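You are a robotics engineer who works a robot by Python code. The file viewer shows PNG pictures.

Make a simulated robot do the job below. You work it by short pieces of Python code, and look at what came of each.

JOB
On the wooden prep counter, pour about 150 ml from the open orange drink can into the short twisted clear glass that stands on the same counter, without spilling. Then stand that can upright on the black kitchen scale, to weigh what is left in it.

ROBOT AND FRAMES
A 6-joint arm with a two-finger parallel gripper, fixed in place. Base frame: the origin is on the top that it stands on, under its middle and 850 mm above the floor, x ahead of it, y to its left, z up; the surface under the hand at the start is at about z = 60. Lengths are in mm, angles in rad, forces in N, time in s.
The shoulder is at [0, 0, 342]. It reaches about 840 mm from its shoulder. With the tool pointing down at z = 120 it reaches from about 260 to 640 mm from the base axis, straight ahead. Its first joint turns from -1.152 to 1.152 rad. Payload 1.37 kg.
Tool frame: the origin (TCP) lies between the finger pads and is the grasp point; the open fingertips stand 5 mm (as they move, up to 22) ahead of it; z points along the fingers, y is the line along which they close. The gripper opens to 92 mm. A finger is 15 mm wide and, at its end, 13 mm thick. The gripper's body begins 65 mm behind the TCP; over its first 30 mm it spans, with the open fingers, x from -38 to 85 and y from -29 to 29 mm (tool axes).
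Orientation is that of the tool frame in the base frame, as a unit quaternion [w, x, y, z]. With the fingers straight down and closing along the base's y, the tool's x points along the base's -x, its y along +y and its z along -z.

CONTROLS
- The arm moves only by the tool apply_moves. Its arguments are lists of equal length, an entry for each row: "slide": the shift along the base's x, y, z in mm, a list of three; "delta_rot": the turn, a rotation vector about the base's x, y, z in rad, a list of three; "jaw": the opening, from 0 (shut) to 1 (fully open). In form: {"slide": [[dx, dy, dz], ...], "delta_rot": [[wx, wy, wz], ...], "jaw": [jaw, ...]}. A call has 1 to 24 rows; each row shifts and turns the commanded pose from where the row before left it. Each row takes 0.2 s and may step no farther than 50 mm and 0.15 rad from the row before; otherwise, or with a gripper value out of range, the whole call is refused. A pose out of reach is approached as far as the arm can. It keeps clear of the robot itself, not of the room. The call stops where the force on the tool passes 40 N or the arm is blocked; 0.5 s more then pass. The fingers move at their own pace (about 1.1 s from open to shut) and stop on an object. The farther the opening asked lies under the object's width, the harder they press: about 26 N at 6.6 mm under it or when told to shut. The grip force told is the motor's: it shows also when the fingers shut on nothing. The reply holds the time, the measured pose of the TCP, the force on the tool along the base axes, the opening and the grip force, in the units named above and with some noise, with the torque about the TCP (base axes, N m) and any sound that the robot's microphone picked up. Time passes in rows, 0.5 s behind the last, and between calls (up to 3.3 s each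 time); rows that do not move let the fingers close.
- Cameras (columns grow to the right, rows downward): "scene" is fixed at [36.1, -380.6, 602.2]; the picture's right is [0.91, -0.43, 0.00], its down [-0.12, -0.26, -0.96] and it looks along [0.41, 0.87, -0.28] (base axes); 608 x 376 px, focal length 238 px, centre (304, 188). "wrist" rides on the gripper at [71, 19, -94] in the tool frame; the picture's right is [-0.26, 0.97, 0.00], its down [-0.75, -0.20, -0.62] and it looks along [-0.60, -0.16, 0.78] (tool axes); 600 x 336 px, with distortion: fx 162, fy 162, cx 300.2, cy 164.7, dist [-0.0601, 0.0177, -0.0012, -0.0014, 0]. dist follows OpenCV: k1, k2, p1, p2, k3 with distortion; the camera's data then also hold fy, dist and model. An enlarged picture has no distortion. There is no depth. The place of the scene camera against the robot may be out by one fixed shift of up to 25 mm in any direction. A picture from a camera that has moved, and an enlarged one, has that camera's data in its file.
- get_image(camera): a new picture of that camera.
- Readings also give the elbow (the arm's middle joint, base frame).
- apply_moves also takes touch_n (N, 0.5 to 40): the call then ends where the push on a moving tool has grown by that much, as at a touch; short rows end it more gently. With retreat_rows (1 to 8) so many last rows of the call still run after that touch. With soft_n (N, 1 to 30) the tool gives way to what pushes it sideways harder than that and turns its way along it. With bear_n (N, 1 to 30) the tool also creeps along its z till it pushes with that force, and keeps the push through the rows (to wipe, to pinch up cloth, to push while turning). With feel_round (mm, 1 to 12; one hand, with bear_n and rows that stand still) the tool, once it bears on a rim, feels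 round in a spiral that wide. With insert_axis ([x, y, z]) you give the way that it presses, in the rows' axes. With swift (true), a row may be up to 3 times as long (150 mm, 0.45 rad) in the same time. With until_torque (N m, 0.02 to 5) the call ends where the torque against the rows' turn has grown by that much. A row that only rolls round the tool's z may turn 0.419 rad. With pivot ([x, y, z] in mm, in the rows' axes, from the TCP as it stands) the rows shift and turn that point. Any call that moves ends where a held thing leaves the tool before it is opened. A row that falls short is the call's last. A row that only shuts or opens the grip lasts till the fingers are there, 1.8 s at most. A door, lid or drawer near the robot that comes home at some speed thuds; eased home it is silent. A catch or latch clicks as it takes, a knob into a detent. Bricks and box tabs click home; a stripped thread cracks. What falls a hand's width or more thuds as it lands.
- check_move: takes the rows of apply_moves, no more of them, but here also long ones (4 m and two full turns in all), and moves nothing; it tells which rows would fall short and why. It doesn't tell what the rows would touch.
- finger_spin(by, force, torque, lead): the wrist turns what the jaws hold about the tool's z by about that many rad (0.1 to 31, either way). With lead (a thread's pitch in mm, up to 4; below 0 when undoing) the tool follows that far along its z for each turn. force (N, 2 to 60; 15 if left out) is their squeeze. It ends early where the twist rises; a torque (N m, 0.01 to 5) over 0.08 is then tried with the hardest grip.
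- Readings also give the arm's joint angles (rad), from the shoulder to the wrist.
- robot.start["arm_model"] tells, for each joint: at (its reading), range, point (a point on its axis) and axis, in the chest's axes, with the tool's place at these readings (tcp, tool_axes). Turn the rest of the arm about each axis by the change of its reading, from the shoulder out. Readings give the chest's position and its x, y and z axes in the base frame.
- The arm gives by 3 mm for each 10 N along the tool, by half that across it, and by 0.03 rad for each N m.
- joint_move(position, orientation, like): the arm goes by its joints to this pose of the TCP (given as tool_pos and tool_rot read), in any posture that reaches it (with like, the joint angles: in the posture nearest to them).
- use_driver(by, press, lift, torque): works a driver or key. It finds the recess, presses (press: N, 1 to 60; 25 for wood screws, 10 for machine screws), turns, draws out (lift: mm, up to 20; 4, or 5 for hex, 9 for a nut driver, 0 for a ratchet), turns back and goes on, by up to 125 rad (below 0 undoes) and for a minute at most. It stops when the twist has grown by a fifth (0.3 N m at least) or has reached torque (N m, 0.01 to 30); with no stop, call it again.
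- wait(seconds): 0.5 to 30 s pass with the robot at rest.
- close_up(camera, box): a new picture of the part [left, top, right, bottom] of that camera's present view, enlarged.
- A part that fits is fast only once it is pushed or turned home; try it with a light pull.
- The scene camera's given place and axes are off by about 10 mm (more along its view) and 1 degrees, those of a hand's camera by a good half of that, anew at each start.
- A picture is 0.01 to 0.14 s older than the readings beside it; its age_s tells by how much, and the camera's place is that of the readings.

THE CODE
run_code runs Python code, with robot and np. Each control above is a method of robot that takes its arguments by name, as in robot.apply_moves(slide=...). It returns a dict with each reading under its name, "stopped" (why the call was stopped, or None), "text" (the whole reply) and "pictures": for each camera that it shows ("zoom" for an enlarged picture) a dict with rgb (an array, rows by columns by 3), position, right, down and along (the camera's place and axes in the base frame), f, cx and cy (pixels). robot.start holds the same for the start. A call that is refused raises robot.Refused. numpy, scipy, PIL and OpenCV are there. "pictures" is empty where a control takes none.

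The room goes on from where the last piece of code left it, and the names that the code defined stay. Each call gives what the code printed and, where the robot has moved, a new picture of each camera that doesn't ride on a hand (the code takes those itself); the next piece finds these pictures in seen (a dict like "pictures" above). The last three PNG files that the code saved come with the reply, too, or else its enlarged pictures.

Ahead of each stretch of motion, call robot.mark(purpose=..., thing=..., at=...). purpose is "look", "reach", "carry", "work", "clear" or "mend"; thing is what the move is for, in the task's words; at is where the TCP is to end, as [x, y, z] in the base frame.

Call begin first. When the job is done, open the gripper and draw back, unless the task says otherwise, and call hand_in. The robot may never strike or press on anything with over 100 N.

Request:
begin()

```text
The code runs in /workdir/runs/start0.
t: 0.0
tool_pos: [365.6, 44.4, 453.6]
tool_rot: [0.001, 0.001, 1.0, -0.001]
ft_force: [0.8, 0.1, -0.8]
ft_torque: [-0.01, -0.03, 0.0]
width: 92.0
grip_force: 0.1
joint angles: [-0.117, 0.161, 0.0, 1.674, -0.002, 1.306, 0.117]
elbow: [87.5, 8.8, 691.3]
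chest position: [0.2, -0.2, 342.4]
chest axes: [[1.0, 0.0, 0.0], [0.0, 1.0, 0.0], [0.0, 0.0, 1.0]]
at 0 s; pictures: scene
```

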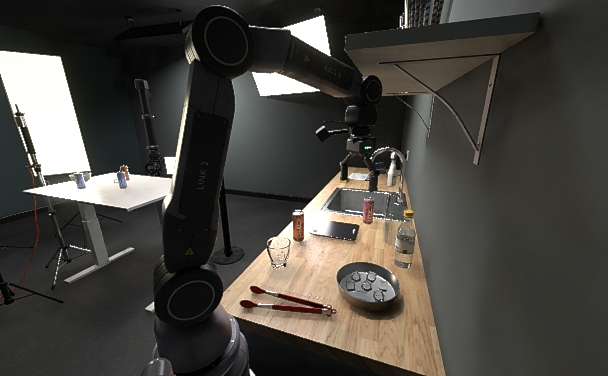

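```python
from PIL import Image
import json
def save(p,name,scale=1):
    im=Image.fromarray(np.asarray(p['rgb']).astype(np.uint8))
    if scale!=1: im=im.resize((int(im.width*scale),int(im.height*scale)),Image.LANCZOS)
    im.save(name)
print({k:v for k,v in robot.start.items() if k not in('pictures',)})
s=robot.get_image(camera='scene'); S0=s['pictures']['scene']
print({k:v for k,v in S0.items() if k!='rgb'})
w=robot.get_image(camera='wrist'); W0=w['pictures']['wrist']
print({k:v for k,v in W0.items() if k!='rgb'})
save(W0,'w0.png',2)
z=robot.close_up(camera='scene',box=[230,170,430,330]); Z0=z['pictures']['zoom']
print({k:v for k,v in Z0.items() if k!='rgb'},Z0['rgb'].shape)
save(Z0,'z0.png')
z=robot.close_up(camera='scene',box=[250,200,350,280]); Z1=z['pictures']['zoom']
save(Z1,'z1.png')
```

```text
{'stopped': None, 'text': 't: 0.0\ntool_pos: [365.6, 44.4, 453.6]\ntool_rot: [0.001, 0.001, 1.0, -0.001]\nft_force: [0.8, 0.1, -0.8]\nft_torque: [-0.01, -0.03, 0.0]\nwidth: 92.0\ngrip_force: 0.1\njoint angles: [-0.117, 0.161, 0.0, 1.674, -0.002, 1.306, 0.117]\nelbow: [87.5, 8.8, 691.3]\nchest position: [0.2, -0.2, 342.4]\nchest axes: [[1.0, 0.0, 0.0], [0.0, 1.0, 0.0], [0.0, 0.0, 1.0]]', 't': 0.0, 'tool_pos': [365.6, 44.4, 453.6], 'tool_rot': [0.001, 0.001, 1.0, -0.001], 'ft_force': [0.8, 0.1, -0.8], 'ft_torque': [-0.01, -0.03, 0.0], 'width': 92.0, 'grip_force': 0.1, 'joint angles': [-0.117, 0.161, 0.0, 1.674, -0.002, 1.306, 0.117], 'elbow': [87.5, 8.8, 691.3], 'chest position': [0.2, -0.2, 342.4], 'chest axes': [[1.0, 0.0, 0.0], [0.0, 1.0, 0.0], [0.0, 0.0, 1.0]], 'arm_model': {'at': [-0.11764, 0.15987, 0.0, 1.67447, -0.0014, 1.30568, 0.11729], 'range': [[-1.11701, 1.11701], [-1.46608, 2.05949], [0.0, 0.0], [0.03491, 2.56563], [-2.86234, 2.86234], [-2.00713, 2.00713], [-3.00197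, 3.00197]], 'point': [[0.0, 0.0, -122.0], [0.0, 0.0, 0.0], [17.0, 2.0, 106.2], [86.5, 10.2, 349.0], [180.8, 21.4, 355.0], [364.4, 43.1, 305.1], [364.5, 43.0, 237.1]], 'axis': [[0.0, 0.0, -1.0], [-0.1174, 0.9931, 0.0], [0.0, 0.0, 0.0], [-0.1174, 0.9931, 0.0], [0.9588, 0.1133, -0.2605], [-0.1177, 0.993, -0.0013], [0.0017, -0.0011, -1.0]], 'slides': [False, False, False, False, False, False, False], 'tcp': [364.8, 42.9, 111.1], 'tool_axes': [[-1.0, -0.0007, -0.0017], [-0.0007, 1.0, -0.0011], [0.0017, -0.0011, -1.0]]}}
{'position': array([  36.1, -380.6,  602.2]), 'right': array([ 0.9051, -0.4252,  0.    ]), 'down': array([-0.1202, -0.2559, -0.9592]), 'along': array([ 0.4078,  0.8682, -0.2827]), 'f': 238.1, 'cx': 304.0, 'cy': 188.0, 'age_s': 0.038}
{'position': array([292.9,  61.5, 547.2]), 'right': array([ 0.26  ,  0.9657, -0.0022]), 'down': array([ 0.7536, -0.2014,  0.6257]), 'along': array([ 0.6038, -0.1644, -0.7801]), 'f': 162.0, 'cx': 300.2, 'cy': 164.7, 'fy': 162.0, 'dist': array([-0.0601,  0.0177, -0.0012, -0.0014,  0.    ]), 'model': 'radial', 'age_s': 0.045}
{'position': array([  36.1, -380.6,  602.2]), 'right': array([ 0.9051, -0.4252,  0.    ]), 'down': array([-0.1202, -0.2559, -0.9592]), 'along': array([ 0.4078,  0.8682, -0.2827]), 'f': 559.5, 'cx': 242.9, 'cy': 42.3, 'age_s': 0.038} (376, 608, 3)
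at 0 s; pictures: w0.png, z0.png, z1.png
```

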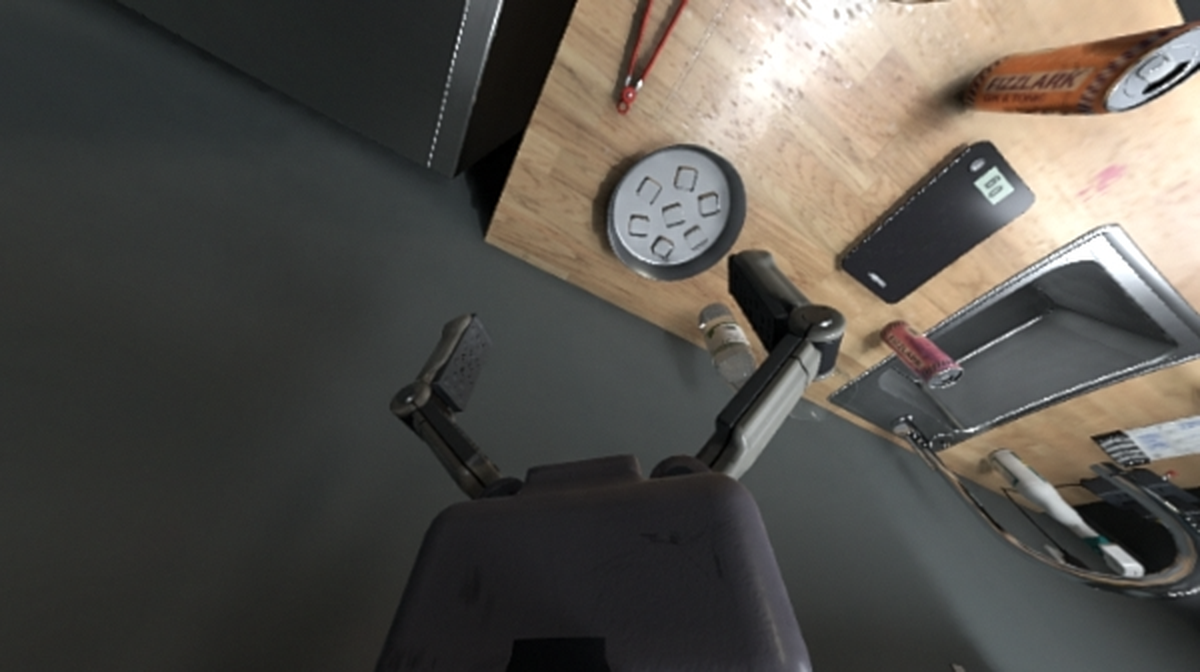

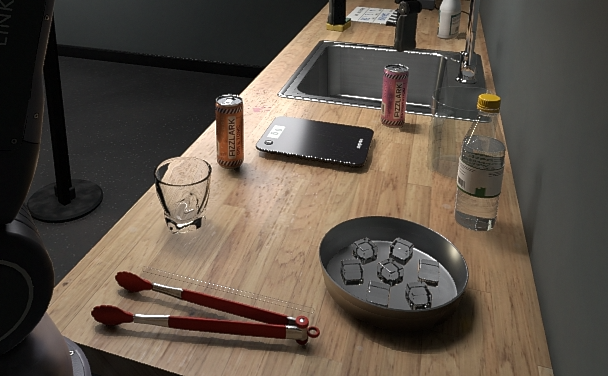

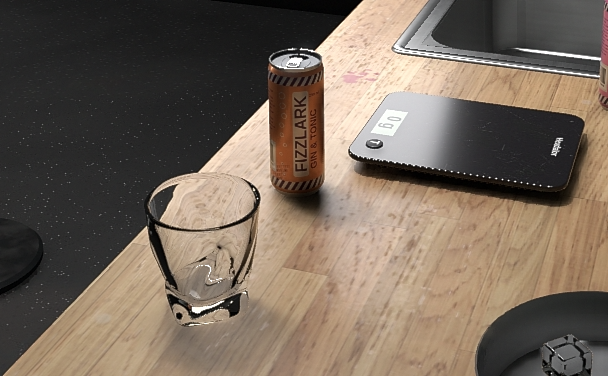

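```python
import cv2
def ray(p,u,v):
    if 'dist' in p:
        K=np.array([[p['f'],0,p['cx']],[0,p.get('fy',p['f']),p['cy']],[0,0,1]])
        x,y=cv2.undistortPointsIter(np.array([[[u,v]]],float),K,np.array(p['dist']),None,None,(3,100,1e-9))[0,0]
    else:
        x=(u-p['cx'])/p['f']; y=(v-p['cy'])/p['f']
    d=np.array(p['along'])+x*np.array(p['right'])+y*np.array(p['down'])
    return np.array(p['position'],float),d/np.linalg.norm(d)
def onz(p,u,v,z):
    o,d=ray(p,u,v); return o+d*(z-o[2])/d[2]
def proj(p,X):
    X=np.atleast_2d(X)-np.array(p['position'])
    x=X@np.array(p['right']);y=X@np.array(p['down']);z=X@np.array(p['along'])
    x=x/z;y=y/z
    if 'dist' in p:
        k1,k2,p1,p2,k3=p['dist'];r2=x*x+y*y
        k=1+k1*r2+k2*r2**2+k3*r2**3
        x,y=x*k+2*p1*x*y+p2*(r2+2*x*x),y*k+p1*(r2+2*y*y)+2*p2*x*y
    return np.c_[p['cx']+p['f']*x,p['cy']+p.get('fy',p['f'])*y]
def tri(*obs):
    A=np.zeros((3,3));b=np.zeros(3);R=[]
    for p,u,v in obs:
        o,d=ray(p,u,v);M=np.eye(3)-np.outer(d,d);A+=M;b+=M@o;R.append((o,M))
    X=np.linalg.solve(A,b)
    return X,[np.linalg.norm(M@(X-o)) for o,M in R]
def zoom(cam,box,name=None,scale=2):
    p=robot.close_up(camera=cam,box=box)['pictures']['zoom']
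    if name: save(p,name,scale)
    return p
np.set_printoptions(precision=3,suppress=True)
Zc=zoom('scene',[270,204,330,246],'zc.png')
Zg=zoom('scene',[250,232,310,274],'zg.png')
Wc=zoom('wrist',[470,0,600,80],'wc.png')
for p in (Zc,Zg,Wc): print({k:v for k,v in p.items() if k!='rgb'},p['rgb'].shape)
```

```text
{'position': array([  36.1, -380.6,  602.2]), 'right': array([ 0.905, -0.425,  0.   ]), 'down': array([-0.12 , -0.256, -0.959]), 'along': array([ 0.408,  0.868, -0.283]), 'f': 2131.4, 'cx': 339.8, 'cy': -143.2, 'age_s': 0.038} (376, 608, 3)
{'position': array([  36.1, -380.6,  602.2]), 'right': array([ 0.905, -0.425,  0.   ]), 'down': array([-0.12 , -0.256, -0.959]), 'along': array([ 0.408,  0.868, -0.283]), 'f': 2131.4, 'cx': 518.9, 'cy': -393.9, 'age_s': 0.038} (376, 608, 3)
{'position': array([292.9,  61.5, 547.2]), 'right': array([ 0.26 ,  0.966, -0.002]), 'down': array([ 0.754, -0.201,  0.626]), 'along': array([ 0.604, -0.164, -0.78 ]), 'f': 605.4, 'cx': -588.7, 'cy': 642.4, 'age_s': 0.045} (332, 600, 3)
at 0 s; pictures: zc.png, zg.png, wc.png
```

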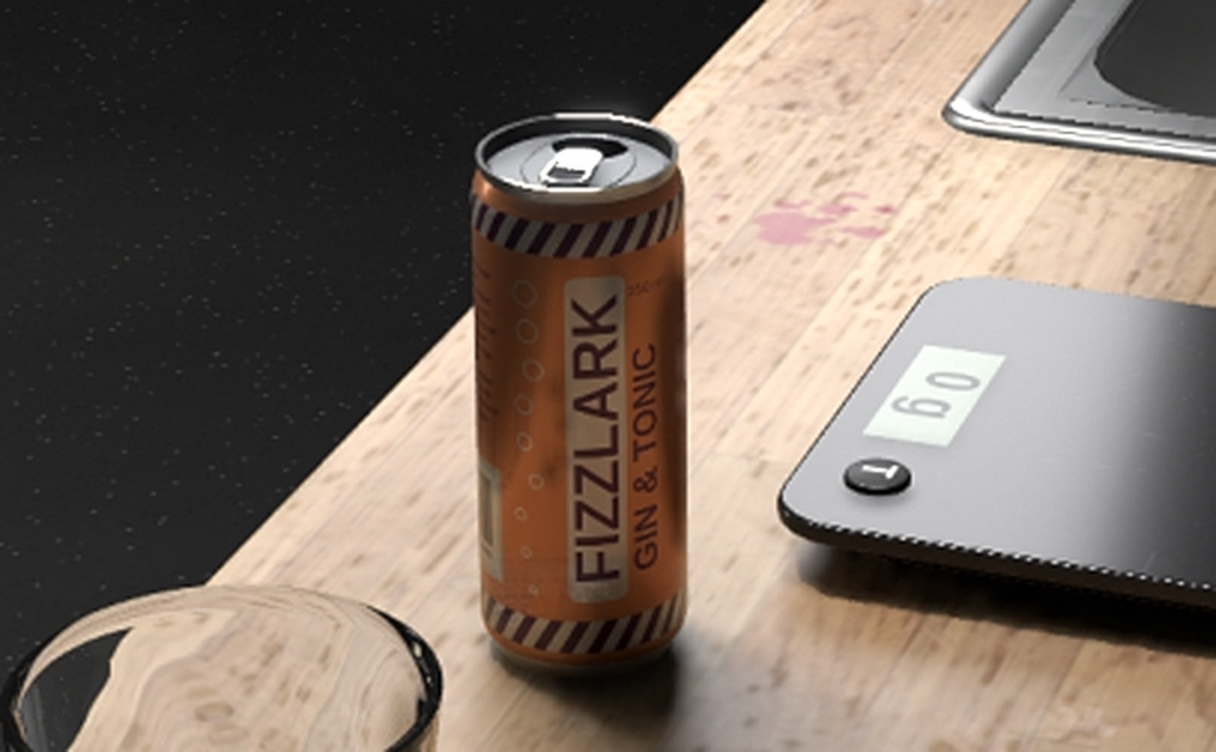

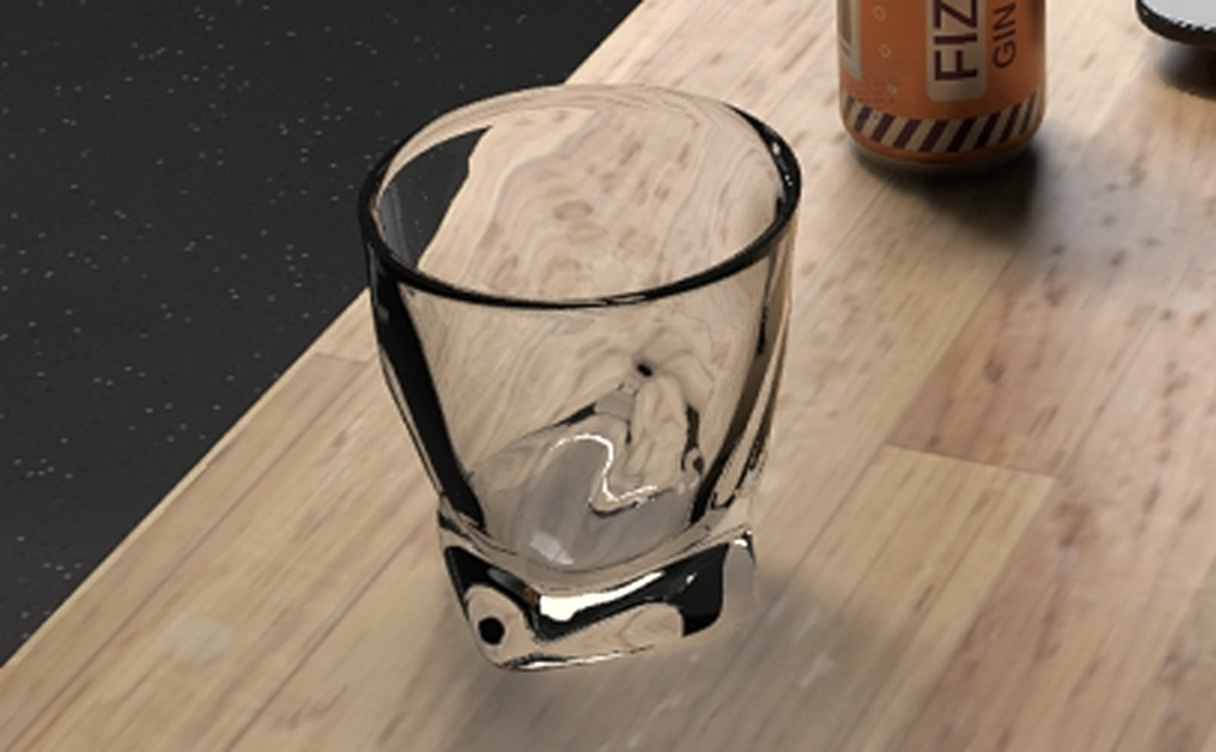

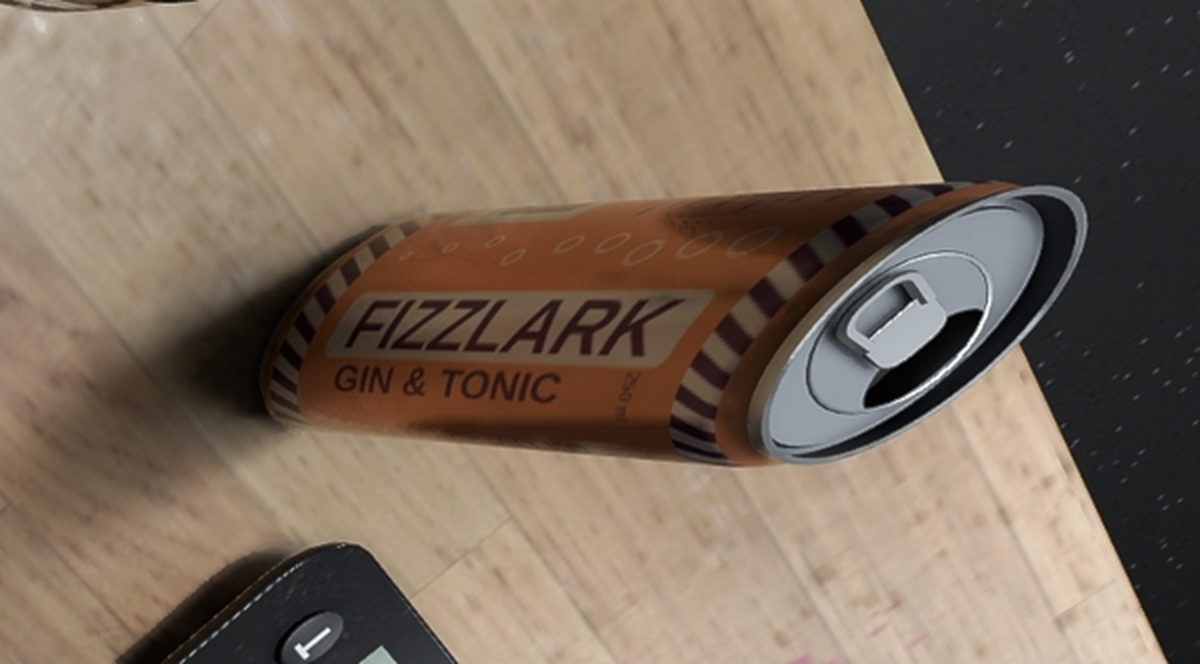

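```python
print('T',tri((Zc,877/2,473/2),(Wc,313/2,638/2)))
print('tab',tri((Zc,571/2,165/2),(Wc,893/2,320/2)))
print('hole',tri((Zc,590/2,146/2),(Wc,930/2,365/2)))
print('can bottom',onz(Zc,585/2,632/2,60), onz(Zc,585/2,675/2,60))
print('glass bottom',onz(Zg,605/2,600/2,60))
for z in (140,150,160):
    print(z,[onz(Zg,u/2,v/2,z) for u,v in [(360,215),(802,178),(585,85),(580,308)]])
Zs=zoom('scene',[305,210,365,248],'zs.png')
Ws=zoom('wrist',[410,60,530,160],'ws.png')
Wt=zoom('wrist',[545,5,600,60],'wt.png')
```

```text
T (array([504.748, 509.076, 101.962]), [np.float64(5.300250527406177), np.float64(5.300250527406238)])
tab (array([411.942, 487.891, 212.576]), [np.float64(3.431807453962813), np.float64(3.4318074539628594)])
hole (array([425.563, 507.805, 207.782]), [np.float64(3.6030757233259063), np.float64(3.6030757233258215)])
can bottom [436.99  530.725  60.   ] [427.9   510.251  60.   ]
glass bottom [288.322 374.006  60.   ]
140 [array([250.322, 415.524, 140.   ]), array([341.602, 390.079, 140.   ]), array([313.026, 450.01 , 140.   ]), array([280.353, 360.007, 140.   ])]
150 [array([245.687, 398.299, 150.   ]), array([334.992, 373.405, 150.   ]), array([307.035, 432.039, 150.   ]), array([275.069, 343.984, 150.   ])]
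160 [array([241.052, 381.074, 160.   ]), array([328.383, 356.731, 160.   ]), array([301.043, 414.068, 160.   ]), array([269.784, 327.96 , 160.   ])]
at 0 s; pictures: zs.png, ws.png, wt.png
```

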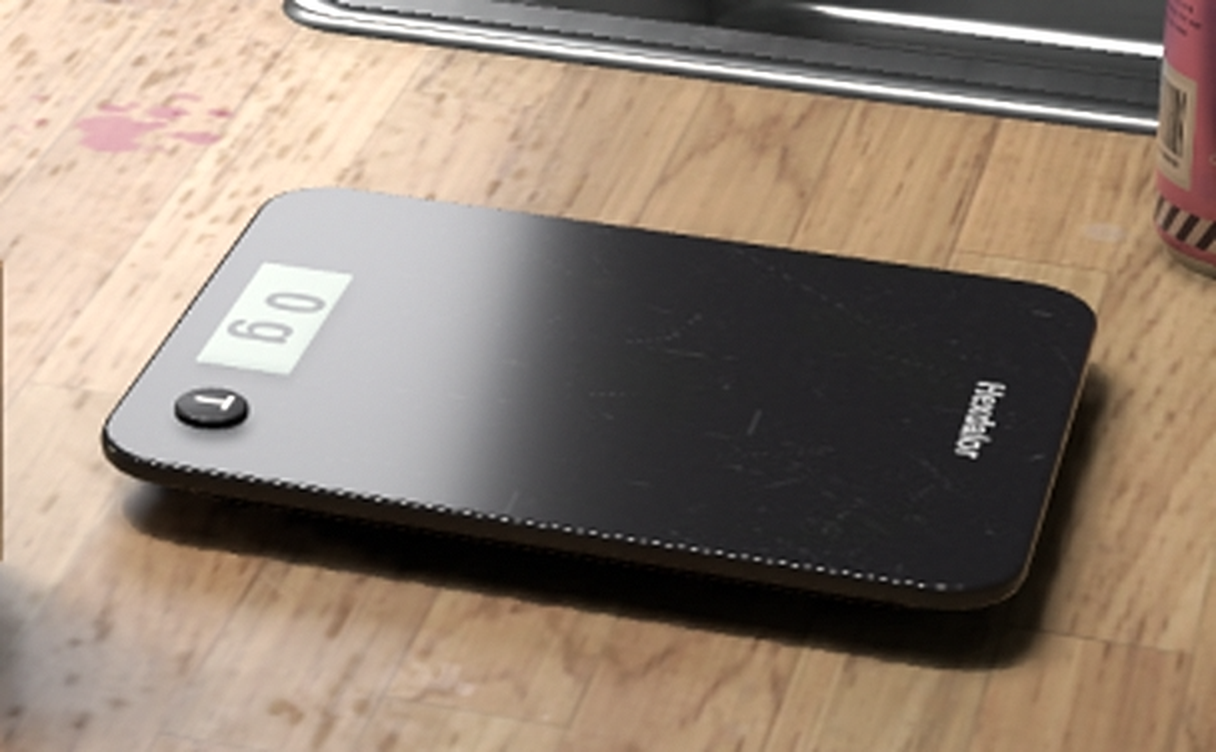

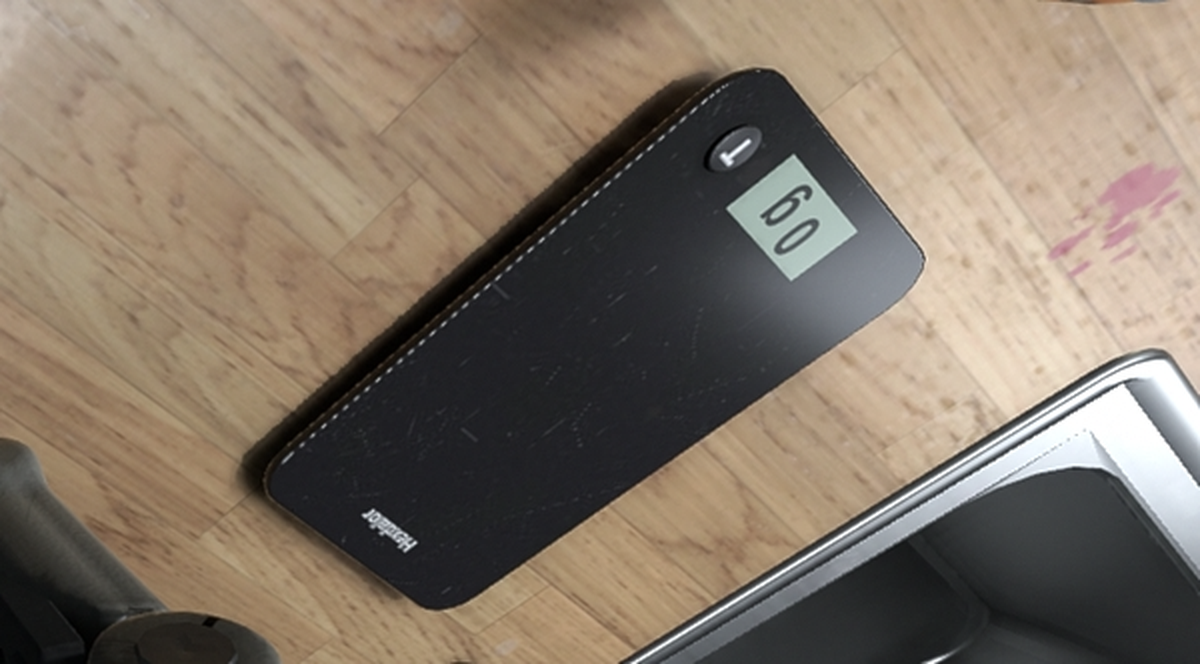

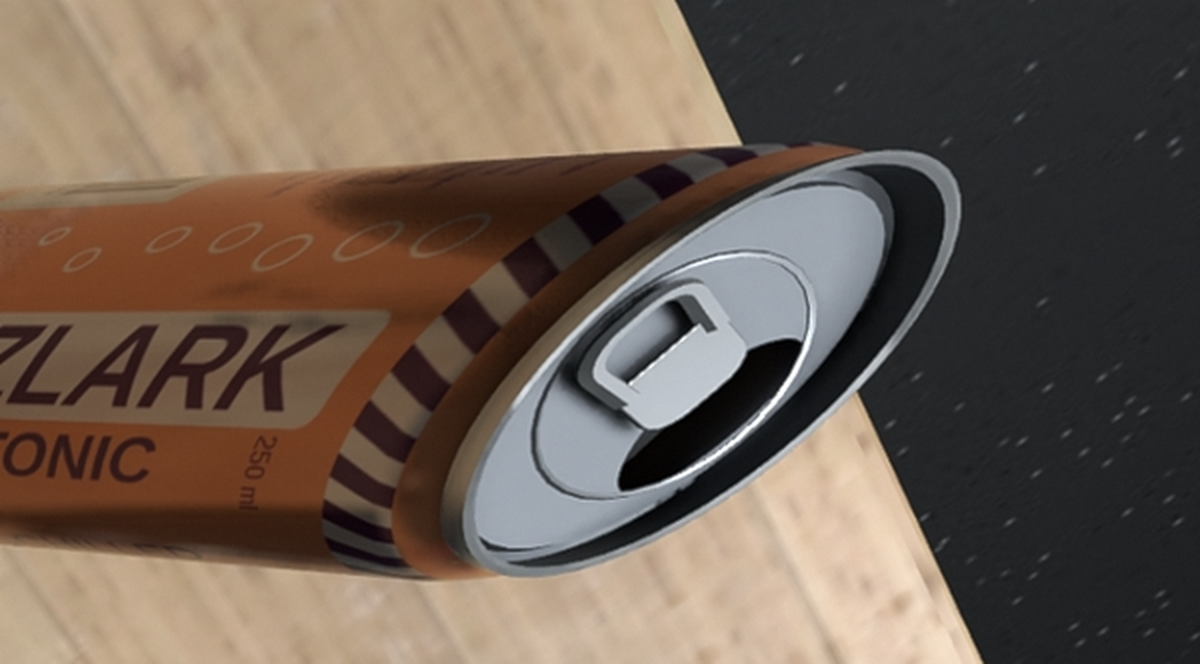

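```python
def topview(p,z,x0,x1,y0,y1,s=2,grid=50):
    # picture: up = +x, left = +y
    xs=np.arange(x1,x0,-1/s);ys=np.arange(y1,y0,-1/s)
    X,Y=np.meshgrid(xs,ys,indexing='ij')
    P=np.c_[X.ravel(),Y.ravel(),np.full(X.size,z)]
    uv=proj(p,P).astype(np.float32).reshape(X.shape+(2,))-0.5
    im=cv2.remap(np.asarray(p['rgb']).astype(np.uint8),uv[...,0],uv[...,1],cv2.INTER_CUBIC)
    im=np.ascontiguousarray(im)
    if grid:
        for x in np.arange(np.ceil(x0/grid)*grid,x1,grid):
            r=int((x1-x)*s);cv2.line(im,(0,r),(im.shape[1],r),(0,255,255),1);cv2.putText(im,'x%d'%x,(2,r-2),0,0.4,(0,255,255))
        for y in np.arange(np.ceil(y0/grid)*grid,y1,grid):
            c=int((y1-y)*s);cv2.line(im,(c,0),(c,im.shape[0]),(0,255,255),1);cv2.putText(im,'y%d'%y,(c+2,12),0,0.4,(0,255,255))
    return im
Wa=zoom('wrist',[270,0,600,200])
a=topview(Z0,60,150,900,-100,750,1,100);b=topview(Wa,60,150,900,-100,750,1,100)
Image.fromarray(np.hstack([a,b])).save('top.png')
a=topview(Zc,191,380,480,470,590,6,10);b=topview(Wt,191,380,480,470,590,6,10)
Image.fromarray(np.hstack([a,b])).save('top2.png')
Zh=zoom('scene',[310,95,400,200],'zh.png')
```

```text
at 0 s; pictures: top.png, top2.png, zh.png
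```

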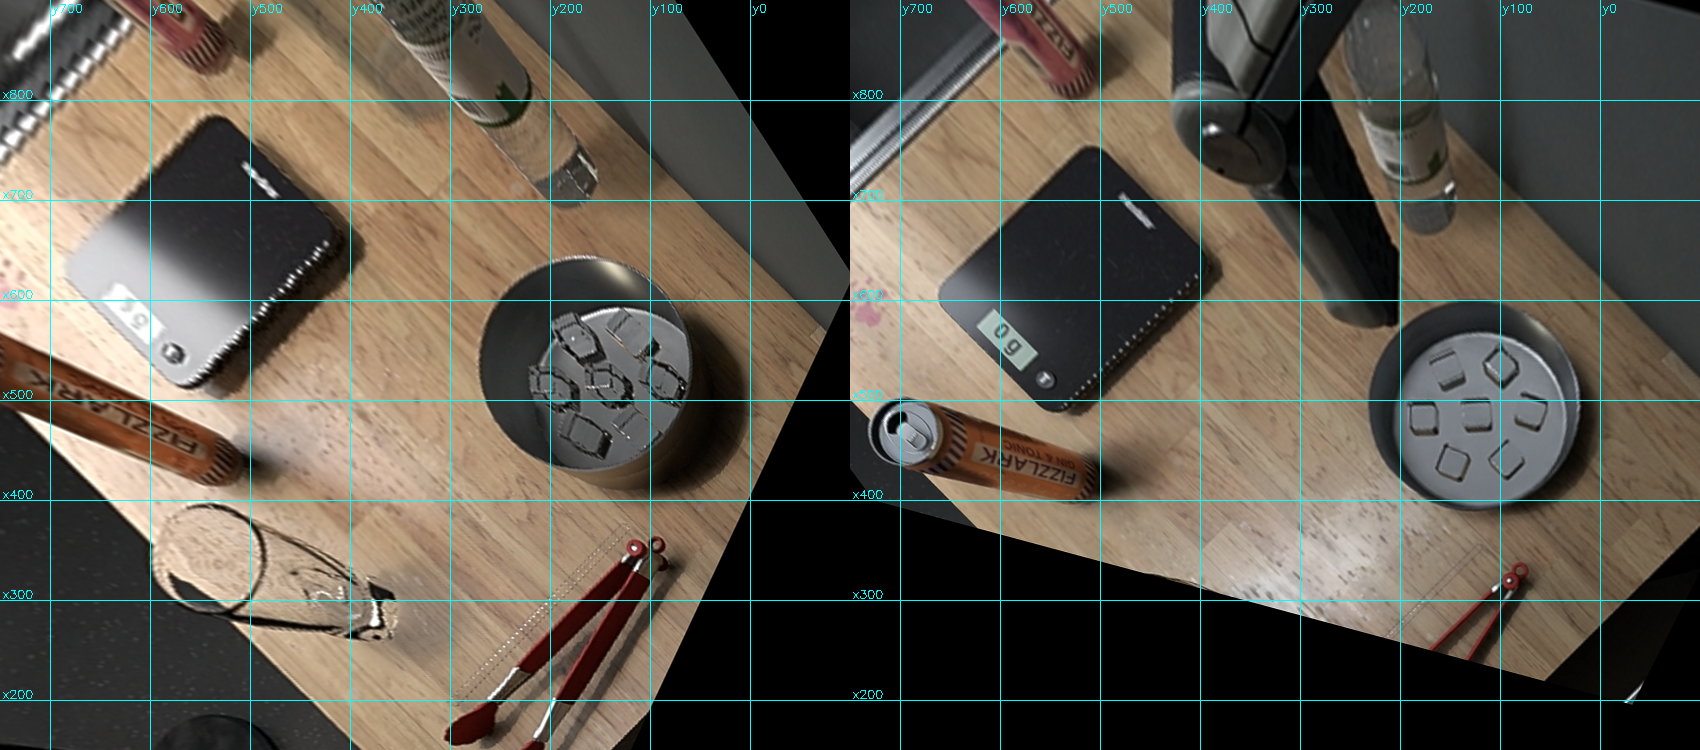

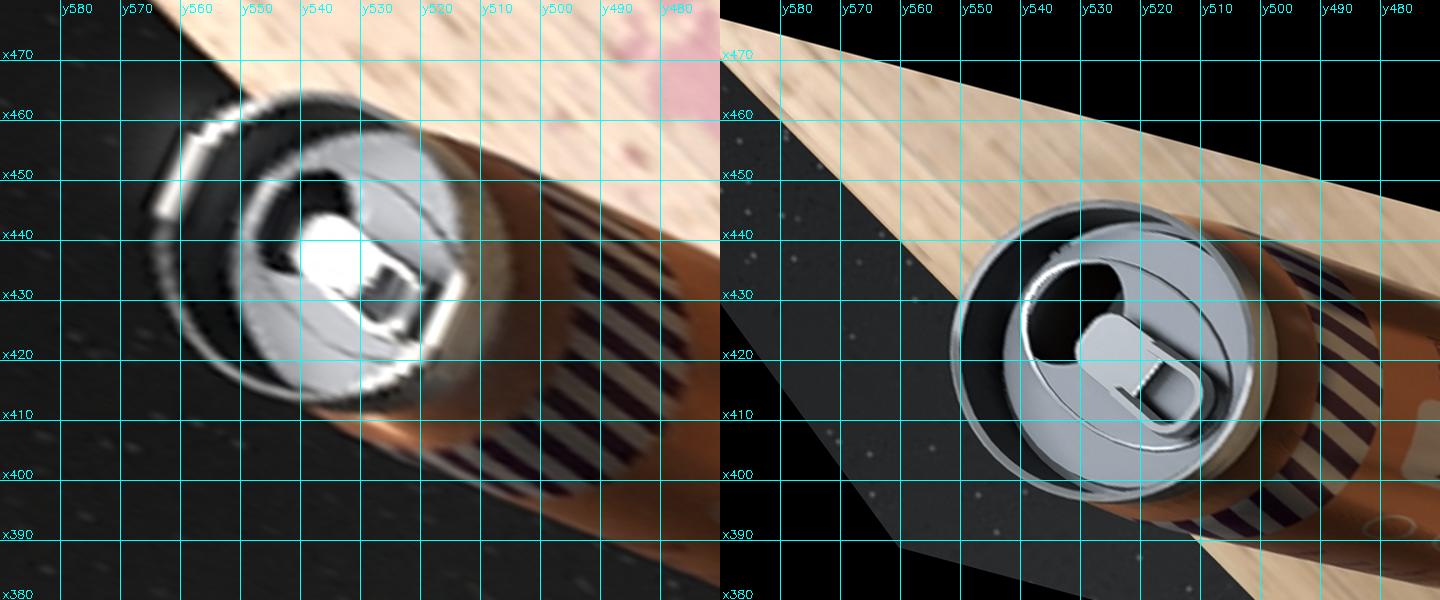

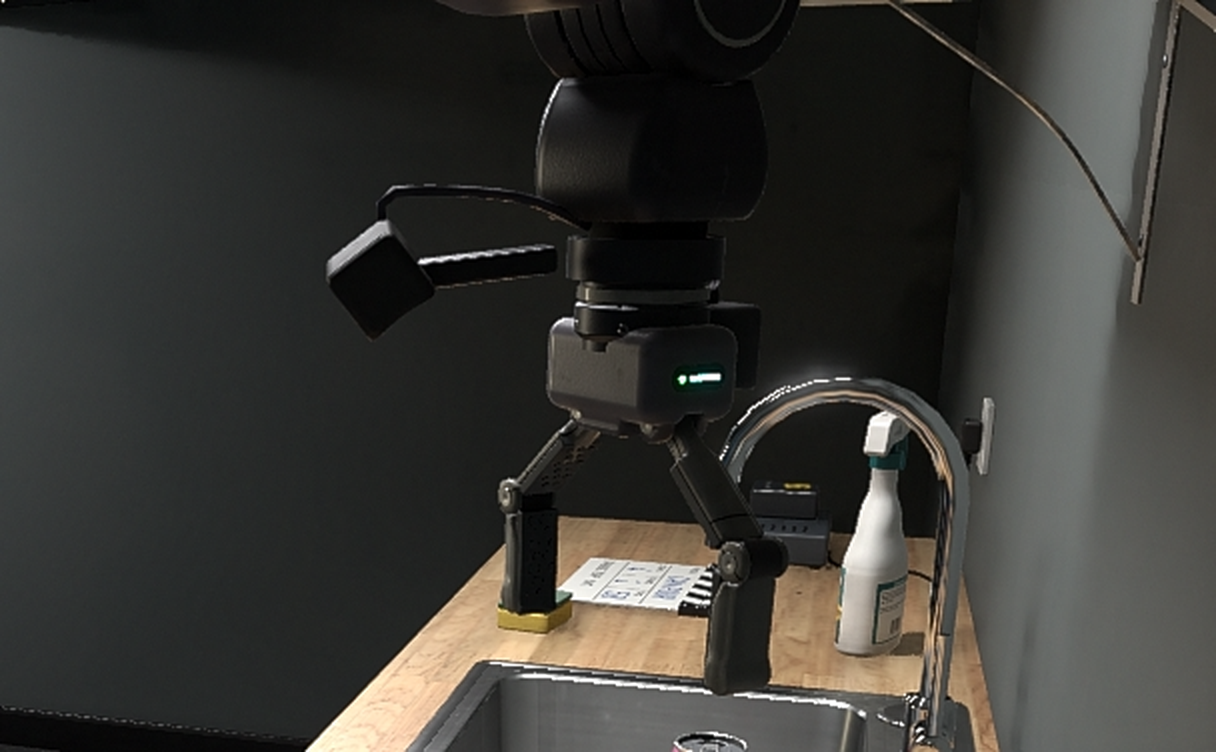

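```python
for s_ in (2,2,2,5,5):
    r=robot.wait(seconds=s_)
    print(s_,r['t'],r['ft_force'],r['ft_torque'],r['tool_pos'])
print(r['text'])
print(r.keys())
```

```text
2 2.0 [0.3, -0.3, -0.3] [0.01, -0.01, 0.0] [365.6, 44.4, 453.6]
2 4.0 [0.0, 0.4, 0.1] [0.01, -0.02, 0.04] [365.6, 44.4, 453.6]
2 6.0 [0.0, -0.5, 0.0] [-0.01, 0.02, -0.01] [365.6, 44.4, 453.6]
5 11.0 [-0.4, 0.7, -1.3] [0.04, 0.03, -0.01] [365.6, 44.4, 453.6]
5 16.0 [-0.6, 0.1, 0.4] [-0.01, 0.04, -0.02] [365.6, 44.4, 453.6]
t: 16.0
tool_pos: [365.6, 44.4, 453.6]
tool_rot: [0.001, 0.001, 1.0, -0.001]
ft_force: [-0.6, 0.1, 0.4]
mean force: [0.15, 0.0, 0.07]
ft_torque: [-0.01, 0.04, -0.02]
width: 92.0
grip_force: 0.0
joint angles: [-0.117, 0.161, 0.0, 1.674, -0.002, 1.306, 0.117]
elbow: [87.5, 8.8, 691.3]
chest position: [0.2, -0.2, 342.4]
chest axes: [[1.0, 0.0, 0.0], [0.0, 1.0, 0.0], [0.0, 0.0, 1.0]]
dict_keys(['stopped', 'text', 't', 'tool_pos', 'tool_rot', 'ft_force', 'mean force', 'ft_torque', 'width', 'grip_force', 'joint angles', 'elbow', 'chest position', 'chest axes', 'pictures'])
at 16 s; pictures: scene
```

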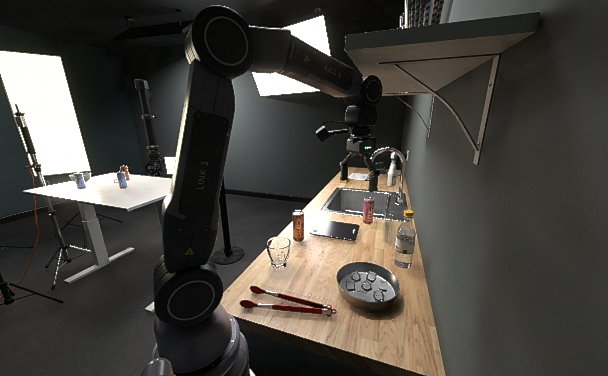

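```python
for s_ in (2,2,2,4,4,4):
    r=robot.wait(seconds=s_)
    print(s_,r['t'],r['mean force'])
```

```text
2 18.0 [0.04, 0.13, -0.07]
2 20.0 [0.17, -0.42, -0.09]
2 22.0 [-0.06, 0.04, 0.01]
4 26.0 [-0.1, 0.02, 0.05]
4 30.0 [0.27, -0.02, -0.03]
4 34.0 [0.07, -0.17, -0.02]
at 34 s; pictures: scene
```

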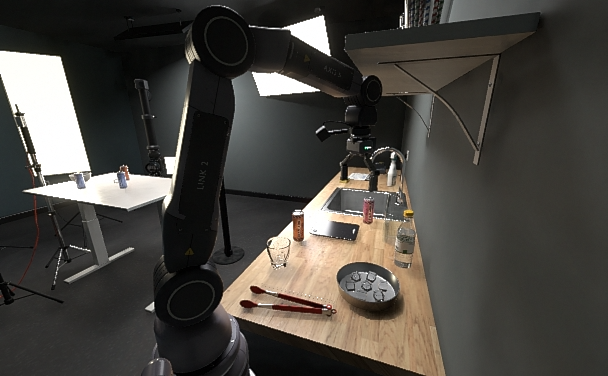

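```python
from scipy.spatial.transform import Rotation as Ro, Slerp
from scipy.optimize import least_squares
AM=robot.start['arm_model']
q0=np.array(AM['at']);PT=np.array(AM['point']);AX=np.array(AM['axis']);RG=np.array(AM['range'])
CH=np.array(robot.start['chest position'])
R_T0=np.array(AM['tool_axes']).T
def fk(q,pts=False):
    R=np.eye(3);t=np.zeros(3);P=[]
    for i in range(7):
        P.append(R@PT[i]+t+CH)
        if i==2: continue
        Ri=Ro.from_rotvec(AX[i]/np.linalg.norm(AX[i])*(q[i]-q0[i])).as_matrix()
        t=t+R@(PT[i]-Ri@PT[i]);R=R@Ri
    p=R@np.array(AM['tcp'])+t+CH
    return (p,R@R_T0,np.array(P)) if pts else (p,R@R_T0)
IDX=[0,1,3,4,5,6]
def ik(p,R,qs):
    def full(x):
        q=np.zeros(7);q[IDX]=x;return q
    def res(x):
        a,B=fk(full(x));return np.r_[a-p,200*Ro.from_matrix(B@R.T).as_rotvec()]
    x0=np.clip(np.array(qs)[IDX],RG[IDX,0]+1e-4,RG[IDX,1]-1e-4)
    s=least_squares(res,x0,bounds=(RG[IDX,0],RG[IDX,1]),max_nfev=60)
    return full(s.x),np.linalg.norm(s.fun)
def q2R(q): return Ro.from_quat([q[1],q[2],q[3],q[0]]).as_matrix()
def R2q(R):
    x,y,z,w=Ro.from_matrix(R).as_quat();return [w,x,y,z]
D=np.deg2rad
def Rz(a): return Ro.from_rotvec([0,0,D(a)]).as_matrix()
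def side(az,pitch,camup):
    z=np.array([np.cos(D(az))*np.cos(D(pitch)),np.sin(D(az))*np.cos(D(pitch)),-np.sin(D(pitch))])
    y=np.array([-np.sin(D(az)),np.cos(D(az)),0])*(-1 if camup else 1)
    return np.c_[np.cross(y,z),y,z]
def tilt(az,th): return Ro.from_rotvec(D(th)*np.array([-np.sin(D(az)),np.cos(D(az)),0])).as_matrix()
print(fk(q0))
can=np.array([422,526,130.]);gl=np.array([275,362,155.]);opaz=49
def best(p,R):
    out=[]
    for s in ([-.9,.8,0,1,0,-.2,0],[-.9,.8,0,1,1.5,.6,1.5],[-.9,.8,0,1,-1.5,.6,-1.5],[-.9,.8,0,1,1.5,-.6,1.5],[-.9,.8,0,1,-1.5,-.6,-1.5],[-.9,.8,0,1,1.5,.6,-1.5],[-.9,.8,0,1,-1.5,.6,1.5]):
        q,e=ik(p,R,s)
        if e<1 and not any(np.abs(q-o).max()<.05 for o in out): out.append(q)
    return out
for camup in (0,1):
  for az in (10,30,49,70,90):
    for pitch in (15,30):
        print(camup,az,pitch,[np.round(q[IDX],2) for q in best(can,side(az,pitch,camup))])
```

```text
(array([365. ,  42.7, 453.5]), array([[-1.   , -0.001,  0.002],
       [-0.001,  1.   , -0.001],
       [-0.002, -0.001, -1.   ]]))
0 10 15 []
0 10 30 [array([-1.09,  1.27,  1.16,  1.47, -0.76, -0.85]), array([-1.09,  1.27,  1.16, -1.67,  0.76,  2.29])]
0 30 15 [array([-1.03,  1.27,  1.41,  0.63, -0.92, -0.28]), array([-1.03,  1.27,  1.41, -2.51,  0.92,  2.87])]
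0 30 30 [array([-1.01,  1.19,  1.38,  0.83, -0.59, -0.48]), array([-1.01,  1.19,  1.38, -2.32,  0.59,  2.67])]
0 49 15 [array([-0.91,  1.25,  1.49,  0.07, -0.91, -0.03])]
0 49 30 [array([-0.91,  1.16,  1.46,  0.09, -0.53, -0.05])]
0 70 15 [array([-0.77,  1.27,  1.43, -0.56, -0.91,  0.24]), array([-0.77,  1.27,  1.43,  2.59,  0.91, -2.9 ])]
0 70 30 [array([-0.79,  1.18,  1.4 , -0.73, -0.57,  0.42]), array([-0.79,  1.18,  1.4 ,  2.41,  0.57, -2.72])]
0 90 15 [array([-0.68,  1.34,  1.2 , -1.14, -0.98,  0.56]), array([-0.68,  1.34,  1.2 ,  2.01,  0.98, -2.58])]
0 90 30 [array([-0.7 ,  1.26,  1.19, -1.4 , -0.73,  0.81]), array([-0.7 ,  1.26,  1.19,  1.74,  0.73, -2.33])]
1 10 15 []
1 10 30 [array([-1.09,  1.27,  1.16, -1.67,  0.76, -0.85]), array([-1.09,  1.27,  1.16,  1.47, -0.76,  2.29])]
1 30 15 [array([-1.03,  1.27,  1.41, -2.51,  0.92, -0.28]), array([-1.03,  1.27,  1.41,  0.63, -0.92,  2.87])]
1 30 30 [array([-1.01,  1.19,  1.38, -2.32,  0.59, -0.48]), array([-1.01,  1.19,  1.38,  0.83, -0.59,  2.67])]
1 49 15 []
1 49 30 []
1 70 15 [array([-0.77,  1.27,  1.43,  2.59,  0.91,  0.24]), array([-0.77,  1.27,  1.43, -0.56, -0.91, -2.9 ])]
1 70 30 [array([-0.79,  1.18,  1.4 ,  2.41,  0.57,  0.42]), array([-0.79,  1.18,  1.4 , -0.73, -0.57, -2.72])]
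1 90 15 [array([-0.68,  1.34,  1.2 ,  2.01,  0.98,  0.56]), array([-0.68,  1.34,  1.2 , -1.13, -0.98, -2.58])]
1 90 30 [array([-0.7 ,  1.26,  1.19,  1.74,  0.73,  0.81]), array([-0.7 ,  1.26,  1.19, -1.4 , -0.73, -2.33])]
at 34 s; pictures: none, as the robot has not moved
```

```python
def slerp(Ra,Rb,s): return Ro.from_rotvec(s*Ro.from_matrix(Rb@Ra.T).as_rotvec()).as_matrix()@Ra
def track(poses,q,show=1):
    Q=[]
    for i,(p,R) in enumerate(poses):
        q,e=ik(p,R,q);Q.append(q)
        if show and (i%show==0 or i==len(poses)-1 or e>1):
            P=fk(q,True)[2]
            print(i,np.round(p),np.round(q[IDX],2),'err%.1f'%e,'wrist',np.round(P[5]),'elbow',np.round(P[3]))
    return Q
p_s=np.array(r['tool_pos']);R_s=q2R(r['tool_rot'])
GAZ,GP=82,20
Rg=side(GAZ,GP,1)
pre=can-90*Rg[:,2]
poses=[(p_s+(pre-p_s)*s,slerp(R_s,Rg,s)) for s in np.linspace(0,1,17)]+[(can,Rg)]
Q=track(poses,q0,2)
for paz in (49,75,100):
    print('pour az',paz)
    u=np.array([np.cos(D(paz)),np.sin(D(paz)),0])
    ps=[]
    for th in (0,20,40,60,80,90):
        T=tilt(paz,th); lip=gl-u*(20 if th>30 else 60)+[0,0,60 if th<30 else 30]
        ps.append((lip-T@(u*25+[0,0,64]),T@Rz(paz-opaz)@Rg))
    track(ps,Q[-1])
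print('scale')
for az in (50,55,60): track([(np.array([608,503,150.]),side(az,GP,1))],Q[-1])
```

```text
0 [366.  44. 454.] [-0.12  0.16  1.67 -0.    1.31  0.13] err0.0 wrist [365.  45. 648.] elbow [ 87.  11. 691.]
2 [371.  94. 417.] [-0.17  0.26  1.68  0.16  1.28  0.31] err0.0 wrist [390.  68. 608.] elbow [120.  21. 681.]
4 [377. 144. 380.] [-0.21  0.36  1.69  0.34  1.22  0.45] err0.0 wrist [409.  88. 564.] elbow [151.  33. 667.]
6 [382. 194. 344.] [-0.25  0.46  1.72  0.55  1.13  0.53] err0.0 wrist [421. 109. 514.] elbow [181.  46. 650.]
8 [388. 243. 307.] [-0.3   0.57  1.75  0.8   1.03  0.56] err0.0 wrist [427. 130. 460.] elbow [209.  64. 628.]
10 [393. 293. 271.] [-0.35  0.68  1.77  1.11  0.95  0.52] err0.0 wrist [425. 155. 403.] elbow [235.  85. 601.]
12 [399. 343. 234.] [-0.42  0.81  1.77  1.45  0.91  0.44] err0.0 wrist [417. 184. 344.] elbow [257. 113. 567.]
14 [405. 393. 197.] [-0.5   0.95  1.74  1.81  0.93  0.36] err0.0 wrist [403. 220. 285.] elbow [272. 148. 526.]
16 [410. 442. 161.] [-0.6   1.1   1.66  2.16  0.99  0.33] err0.0 wrist [385. 262. 227.] elbow [276. 187. 478.]
17 [422. 526. 130.] [-0.72  1.27  1.32  2.17  0.84  0.48] err0.0 wrist [397. 346. 196.] elbow [265. 231. 419.]
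pour az 49
0 [219. 298. 151.] [-0.55  1.09  2.54  2.33  1.55 -0.37] err0.0 wrist [194. 117. 217.] elbow [284. 172. 480.]
1 [206. 282. 163.] [-0.56  0.85  2.57  2.27  1.1  -0.01] err4.1 wrist [206. 128. 278.] elbow [245. 152. 557.]
2 [222. 301. 152.] [-0.63  0.76  2.36  1.96  0.68  0.62] err0.0 wrist [248. 180. 301.] elbow [217. 158. 582.]
3 [217. 296. 175.] [-0.66  0.68  2.19  1.15  0.61  1.63] err0.0 wrist [280. 216. 340.] elbow [196. 152. 603.]
4 [218. 296. 199.] [-0.69  0.7   1.96  0.64  0.91  2.31] err0.0 wrist [318. 260. 361.] elbow [197. 161. 597.]
5 [220. 299. 210.] [-0.7   0.75  1.83  0.53  1.11  2.51] err0.0 wrist [338. 284. 363.] elbow [204. 171. 585.]
pour az 75
0 [253. 280. 151.] [-0.33  1.03  2.2   1.62  1.23 -0.1 ] err0.0 wrist [309. 107. 217.] elbow [306. 105. 501.]
1 [248. 260. 163.] [-0.36  0.84  2.24  1.47  0.94  0.3 ] err0.0 wrist [312. 118. 278.] elbow [270. 102. 558.]
2 [254. 284. 152.] [-0.51  0.81  2.08  1.15  0.76  0.94] err0.0 wrist [331. 187. 301.] elbow [245. 138. 567.]
3 [252. 277. 175.] [-0.6   0.76  1.95  0.65  0.85  1.64] err0.0 wrist [343. 233. 340.] elbow [222. 150. 582.]
4 [252. 278. 199.] [-0.68  0.78  1.75  0.33  1.14  2.14] err0.0 wrist [358. 290. 361.] elbow [214. 173. 574.]
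5 [253. 281. 210.] [-0.72  0.83  1.63  0.24  1.32  2.31] err0.0 wrist [366. 319. 363.] elbow [215. 187. 562.]
pour az 100
0 [290. 278. 151.] [-0.34  1.09  1.77  1.08  1.34  0.26] err0.0 wrist [414. 145. 217.] elbow [314. 110. 480.]
1 [293. 258. 163.] [-0.36  0.94  1.82  0.89  1.15  0.6 ] err0.0 wrist [412. 156. 278.] elbow [288. 109. 528.]
2 [289. 283. 152.] [-0.52  0.91  1.75  0.67  1.03  1.05] err0.0 wrist [400. 227. 301.] elbow [263. 149. 537.]
3 [290. 275. 175.] [-0.61  0.86  1.67  0.35  1.1   1.52] err0.0 wrist [391. 274. 340.] elbow [239. 167. 554.]
4 [290. 276. 199.] [-0.72  0.87  1.54  0.1   1.31  1.91] err0.0 wrist [381. 332. 361.] elbow [222. 193. 550.]
5 [290. 279. 210.] [-0.77  0.9   1.45  0.    1.45  2.06] err0.0 wrist [376. 362. 363.] elbow [217. 208. 540.]
scale
0 [608. 503. 150.] [-0.64  1.47  0.69  2.37  0.32  0.67] err0.0 wrist [491. 363. 216.] elbow [289. 214. 348.]
0 [608. 503. 150.] [-0.61  1.5   0.63  2.07  0.37  0.92] err0.0 wrist [503. 354. 216.] elbow [294. 207. 339.]
0 [608. 503. 150.] [-0.59  1.54  0.53  1.81  0.44  1.14] err0.0 wrist [517. 345. 216.] elbow [299. 199. 324.]
at 34 s; pictures: none, as the robot has not moved
```

```python
CMD={'p':p_s.copy(),'R':R_s.copy(),'jaw':1.0}
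def rows(poses,jaw=None):
    p,R=CMD['p'],CMD['R'];sl=[];dr=[]
    for a,B in poses:
        sl.append([float(v) for v in a-p]);dr.append([float(v) for v in Ro.from_matrix(B@R.T).as_rotvec()]);p,R=a,B
    if jaw is None: jaw=CMD['jaw']
    jw=[float(jaw)]*len(sl) if np.isscalar(jaw) else [float(j) for j in jaw]
    return dict(slide=sl,delta_rot=dr,jaw=jw)
def go(poses,jaw=None,quiet=False,**kw):
    a=rows(poses,jaw)
    r=robot.apply_moves(**a,**kw)
    CMD.update(p=np.array(poses[-1][0],float),R=poses[-1][1],jaw=a['jaw'][-1])
    e=Ro.from_matrix(q2R(r['tool_rot'])@CMD['R'].T).as_rotvec()
    if not quiet: print(r['text'])
    print('stopped',r['stopped'],'pos err',np.array(r['tool_pos'])-CMD['p'],'rot err',e)
    return r
def ease(n,r=0.25):
    t=np.linspace(0,1,2001);v=np.minimum(1,np.minimum(t,1-t)/r);s=np.cumsum(v);s/=s[-1]
    return np.interp(np.arange(1,n+1)/n,t,s)
def reachpose(s): return (p_s+(pre-p_s)*s,slerp(R_s,Rg,s))
ps=[reachpose(0.65*s) for s in ease(12,.22)]
a=rows(ps);print(np.linalg.norm(a['slide'],axis=1).max(),np.linalg.norm(a['delta_rot'],axis=1).max())
print(robot.check_move(**a)['text'])
robot.mark(purpose='reach',thing='orange drink can',at=[float(v) for v in can])
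r=go(ps)
r1=r
W1=robot.get_image(camera='wrist')['pictures']['wrist'];save(W1,'w1.png',2)
print(proj(W1,[can,gl,[608,503,80]]))
```

```text
34.44468964899093 0.13939698886980642
every row is in reach
t: 36.9
tool_pos: [392.9, 303.5, 263.1]
tool_rot: [-0.268, 0.446, 0.796, 0.31]
ft_force: [-0.2, -0.1, 0.4]
ft_torque: [0.03, 0.0, 0.04]
width: 92.0
grip_force: 0.0
joint angles: [-0.363, 0.705, 0.0, 1.775, 1.168, 0.93, 0.51]
elbow: [238.5, 91.1, 597.2]
joints allow a turn about the tool's z of: [2.443, -3.491]
chest position: [0.2, -0.2, 342.4]
chest axes: [[1.0, 0.0, 0.0], [0.0, 1.0, 0.0], [0.0, 0.0, 1.0]]
stopped None pos err [-1.709  0.497 -0.168] rot err [-0.005 -0.003 -0.001]
[[341.36   63.873]
 [227.395 116.055]
 [414.392 115.489]]
at 37 s; pictures: scene, w1.png
```

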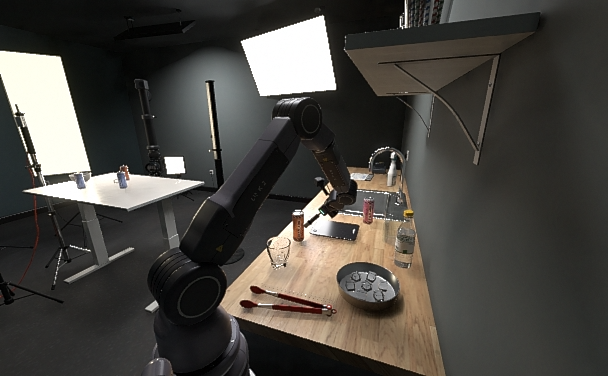

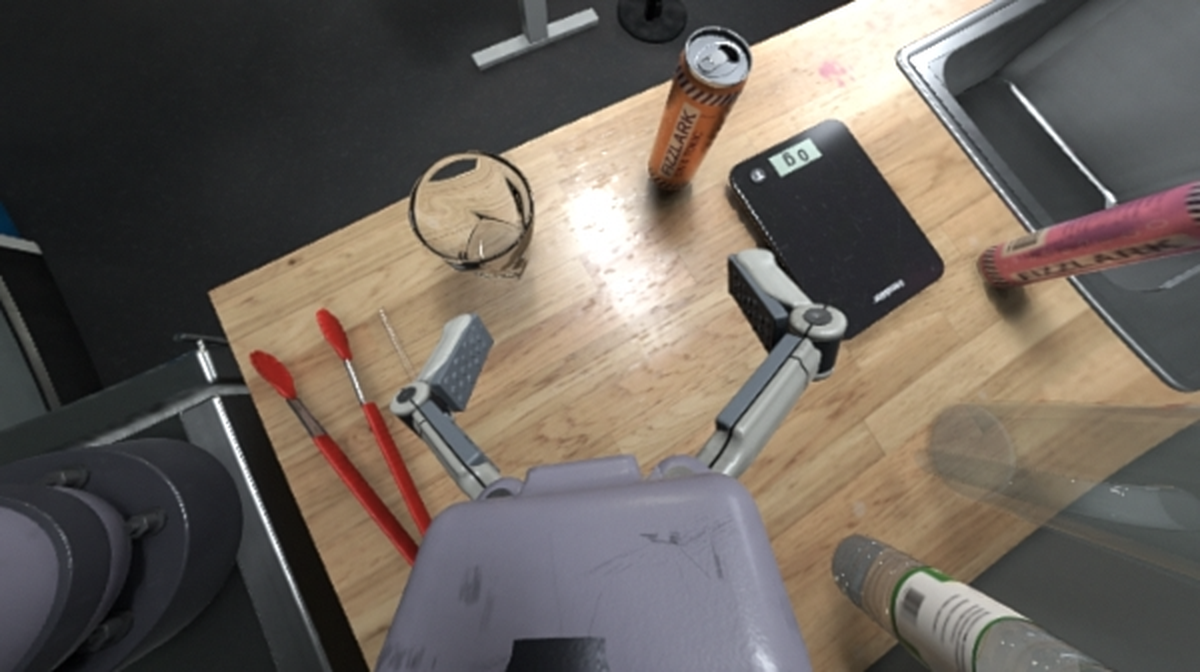

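```python
W1g=zoom('wrist',[185,70,290,145],'a.png')
W1c=zoom('wrist',[300,8,400,100],'b.png')
W1s=zoom('wrist',[355,20,490,175],'c.png')
W1t=zoom('wrist',[330,10,390,50])
W1a=zoom('wrist',[100,0,500,230])
for p in (W1g,W1c,W1s): print({k:v for k,v in p.items() if k!='rgb'},p['rgb'].shape)
```

```text
{'position': array([392.8, 280.1, 379.7]), 'right': array([0.965, 0.255, 0.061]), 'down': array([ 0.261, -0.951, -0.167]), 'along': array([ 0.015,  0.177, -0.984]), 'f': 686.0, 'cx': 574.2, 'cy': 415.3, 'age_s': 0.021} (332, 600, 3)
{'position': array([392.8, 280.1, 379.7]), 'right': array([0.965, 0.255, 0.061]), 'down': array([ 0.261, -0.951, -0.167]), 'along': array([ 0.015,  0.177, -0.984]), 'f': 541.3, 'cx': 124.3, 'cy': 549.6, 'age_s': 0.021} (332, 600, 3)
{'position': array([392.8, 280.1, 379.7]), 'right': array([0.965, 0.255, 0.061]), 'down': array([ 0.261, -0.951, -0.167]), 'along': array([ 0.015,  0.177, -0.984]), 'f': 329.1, 'cx': 39.5, 'cy': 309.0, 'age_s': 0.021} (332, 600, 3)
at 37 s; pictures: a.png, b.png, c.png
```

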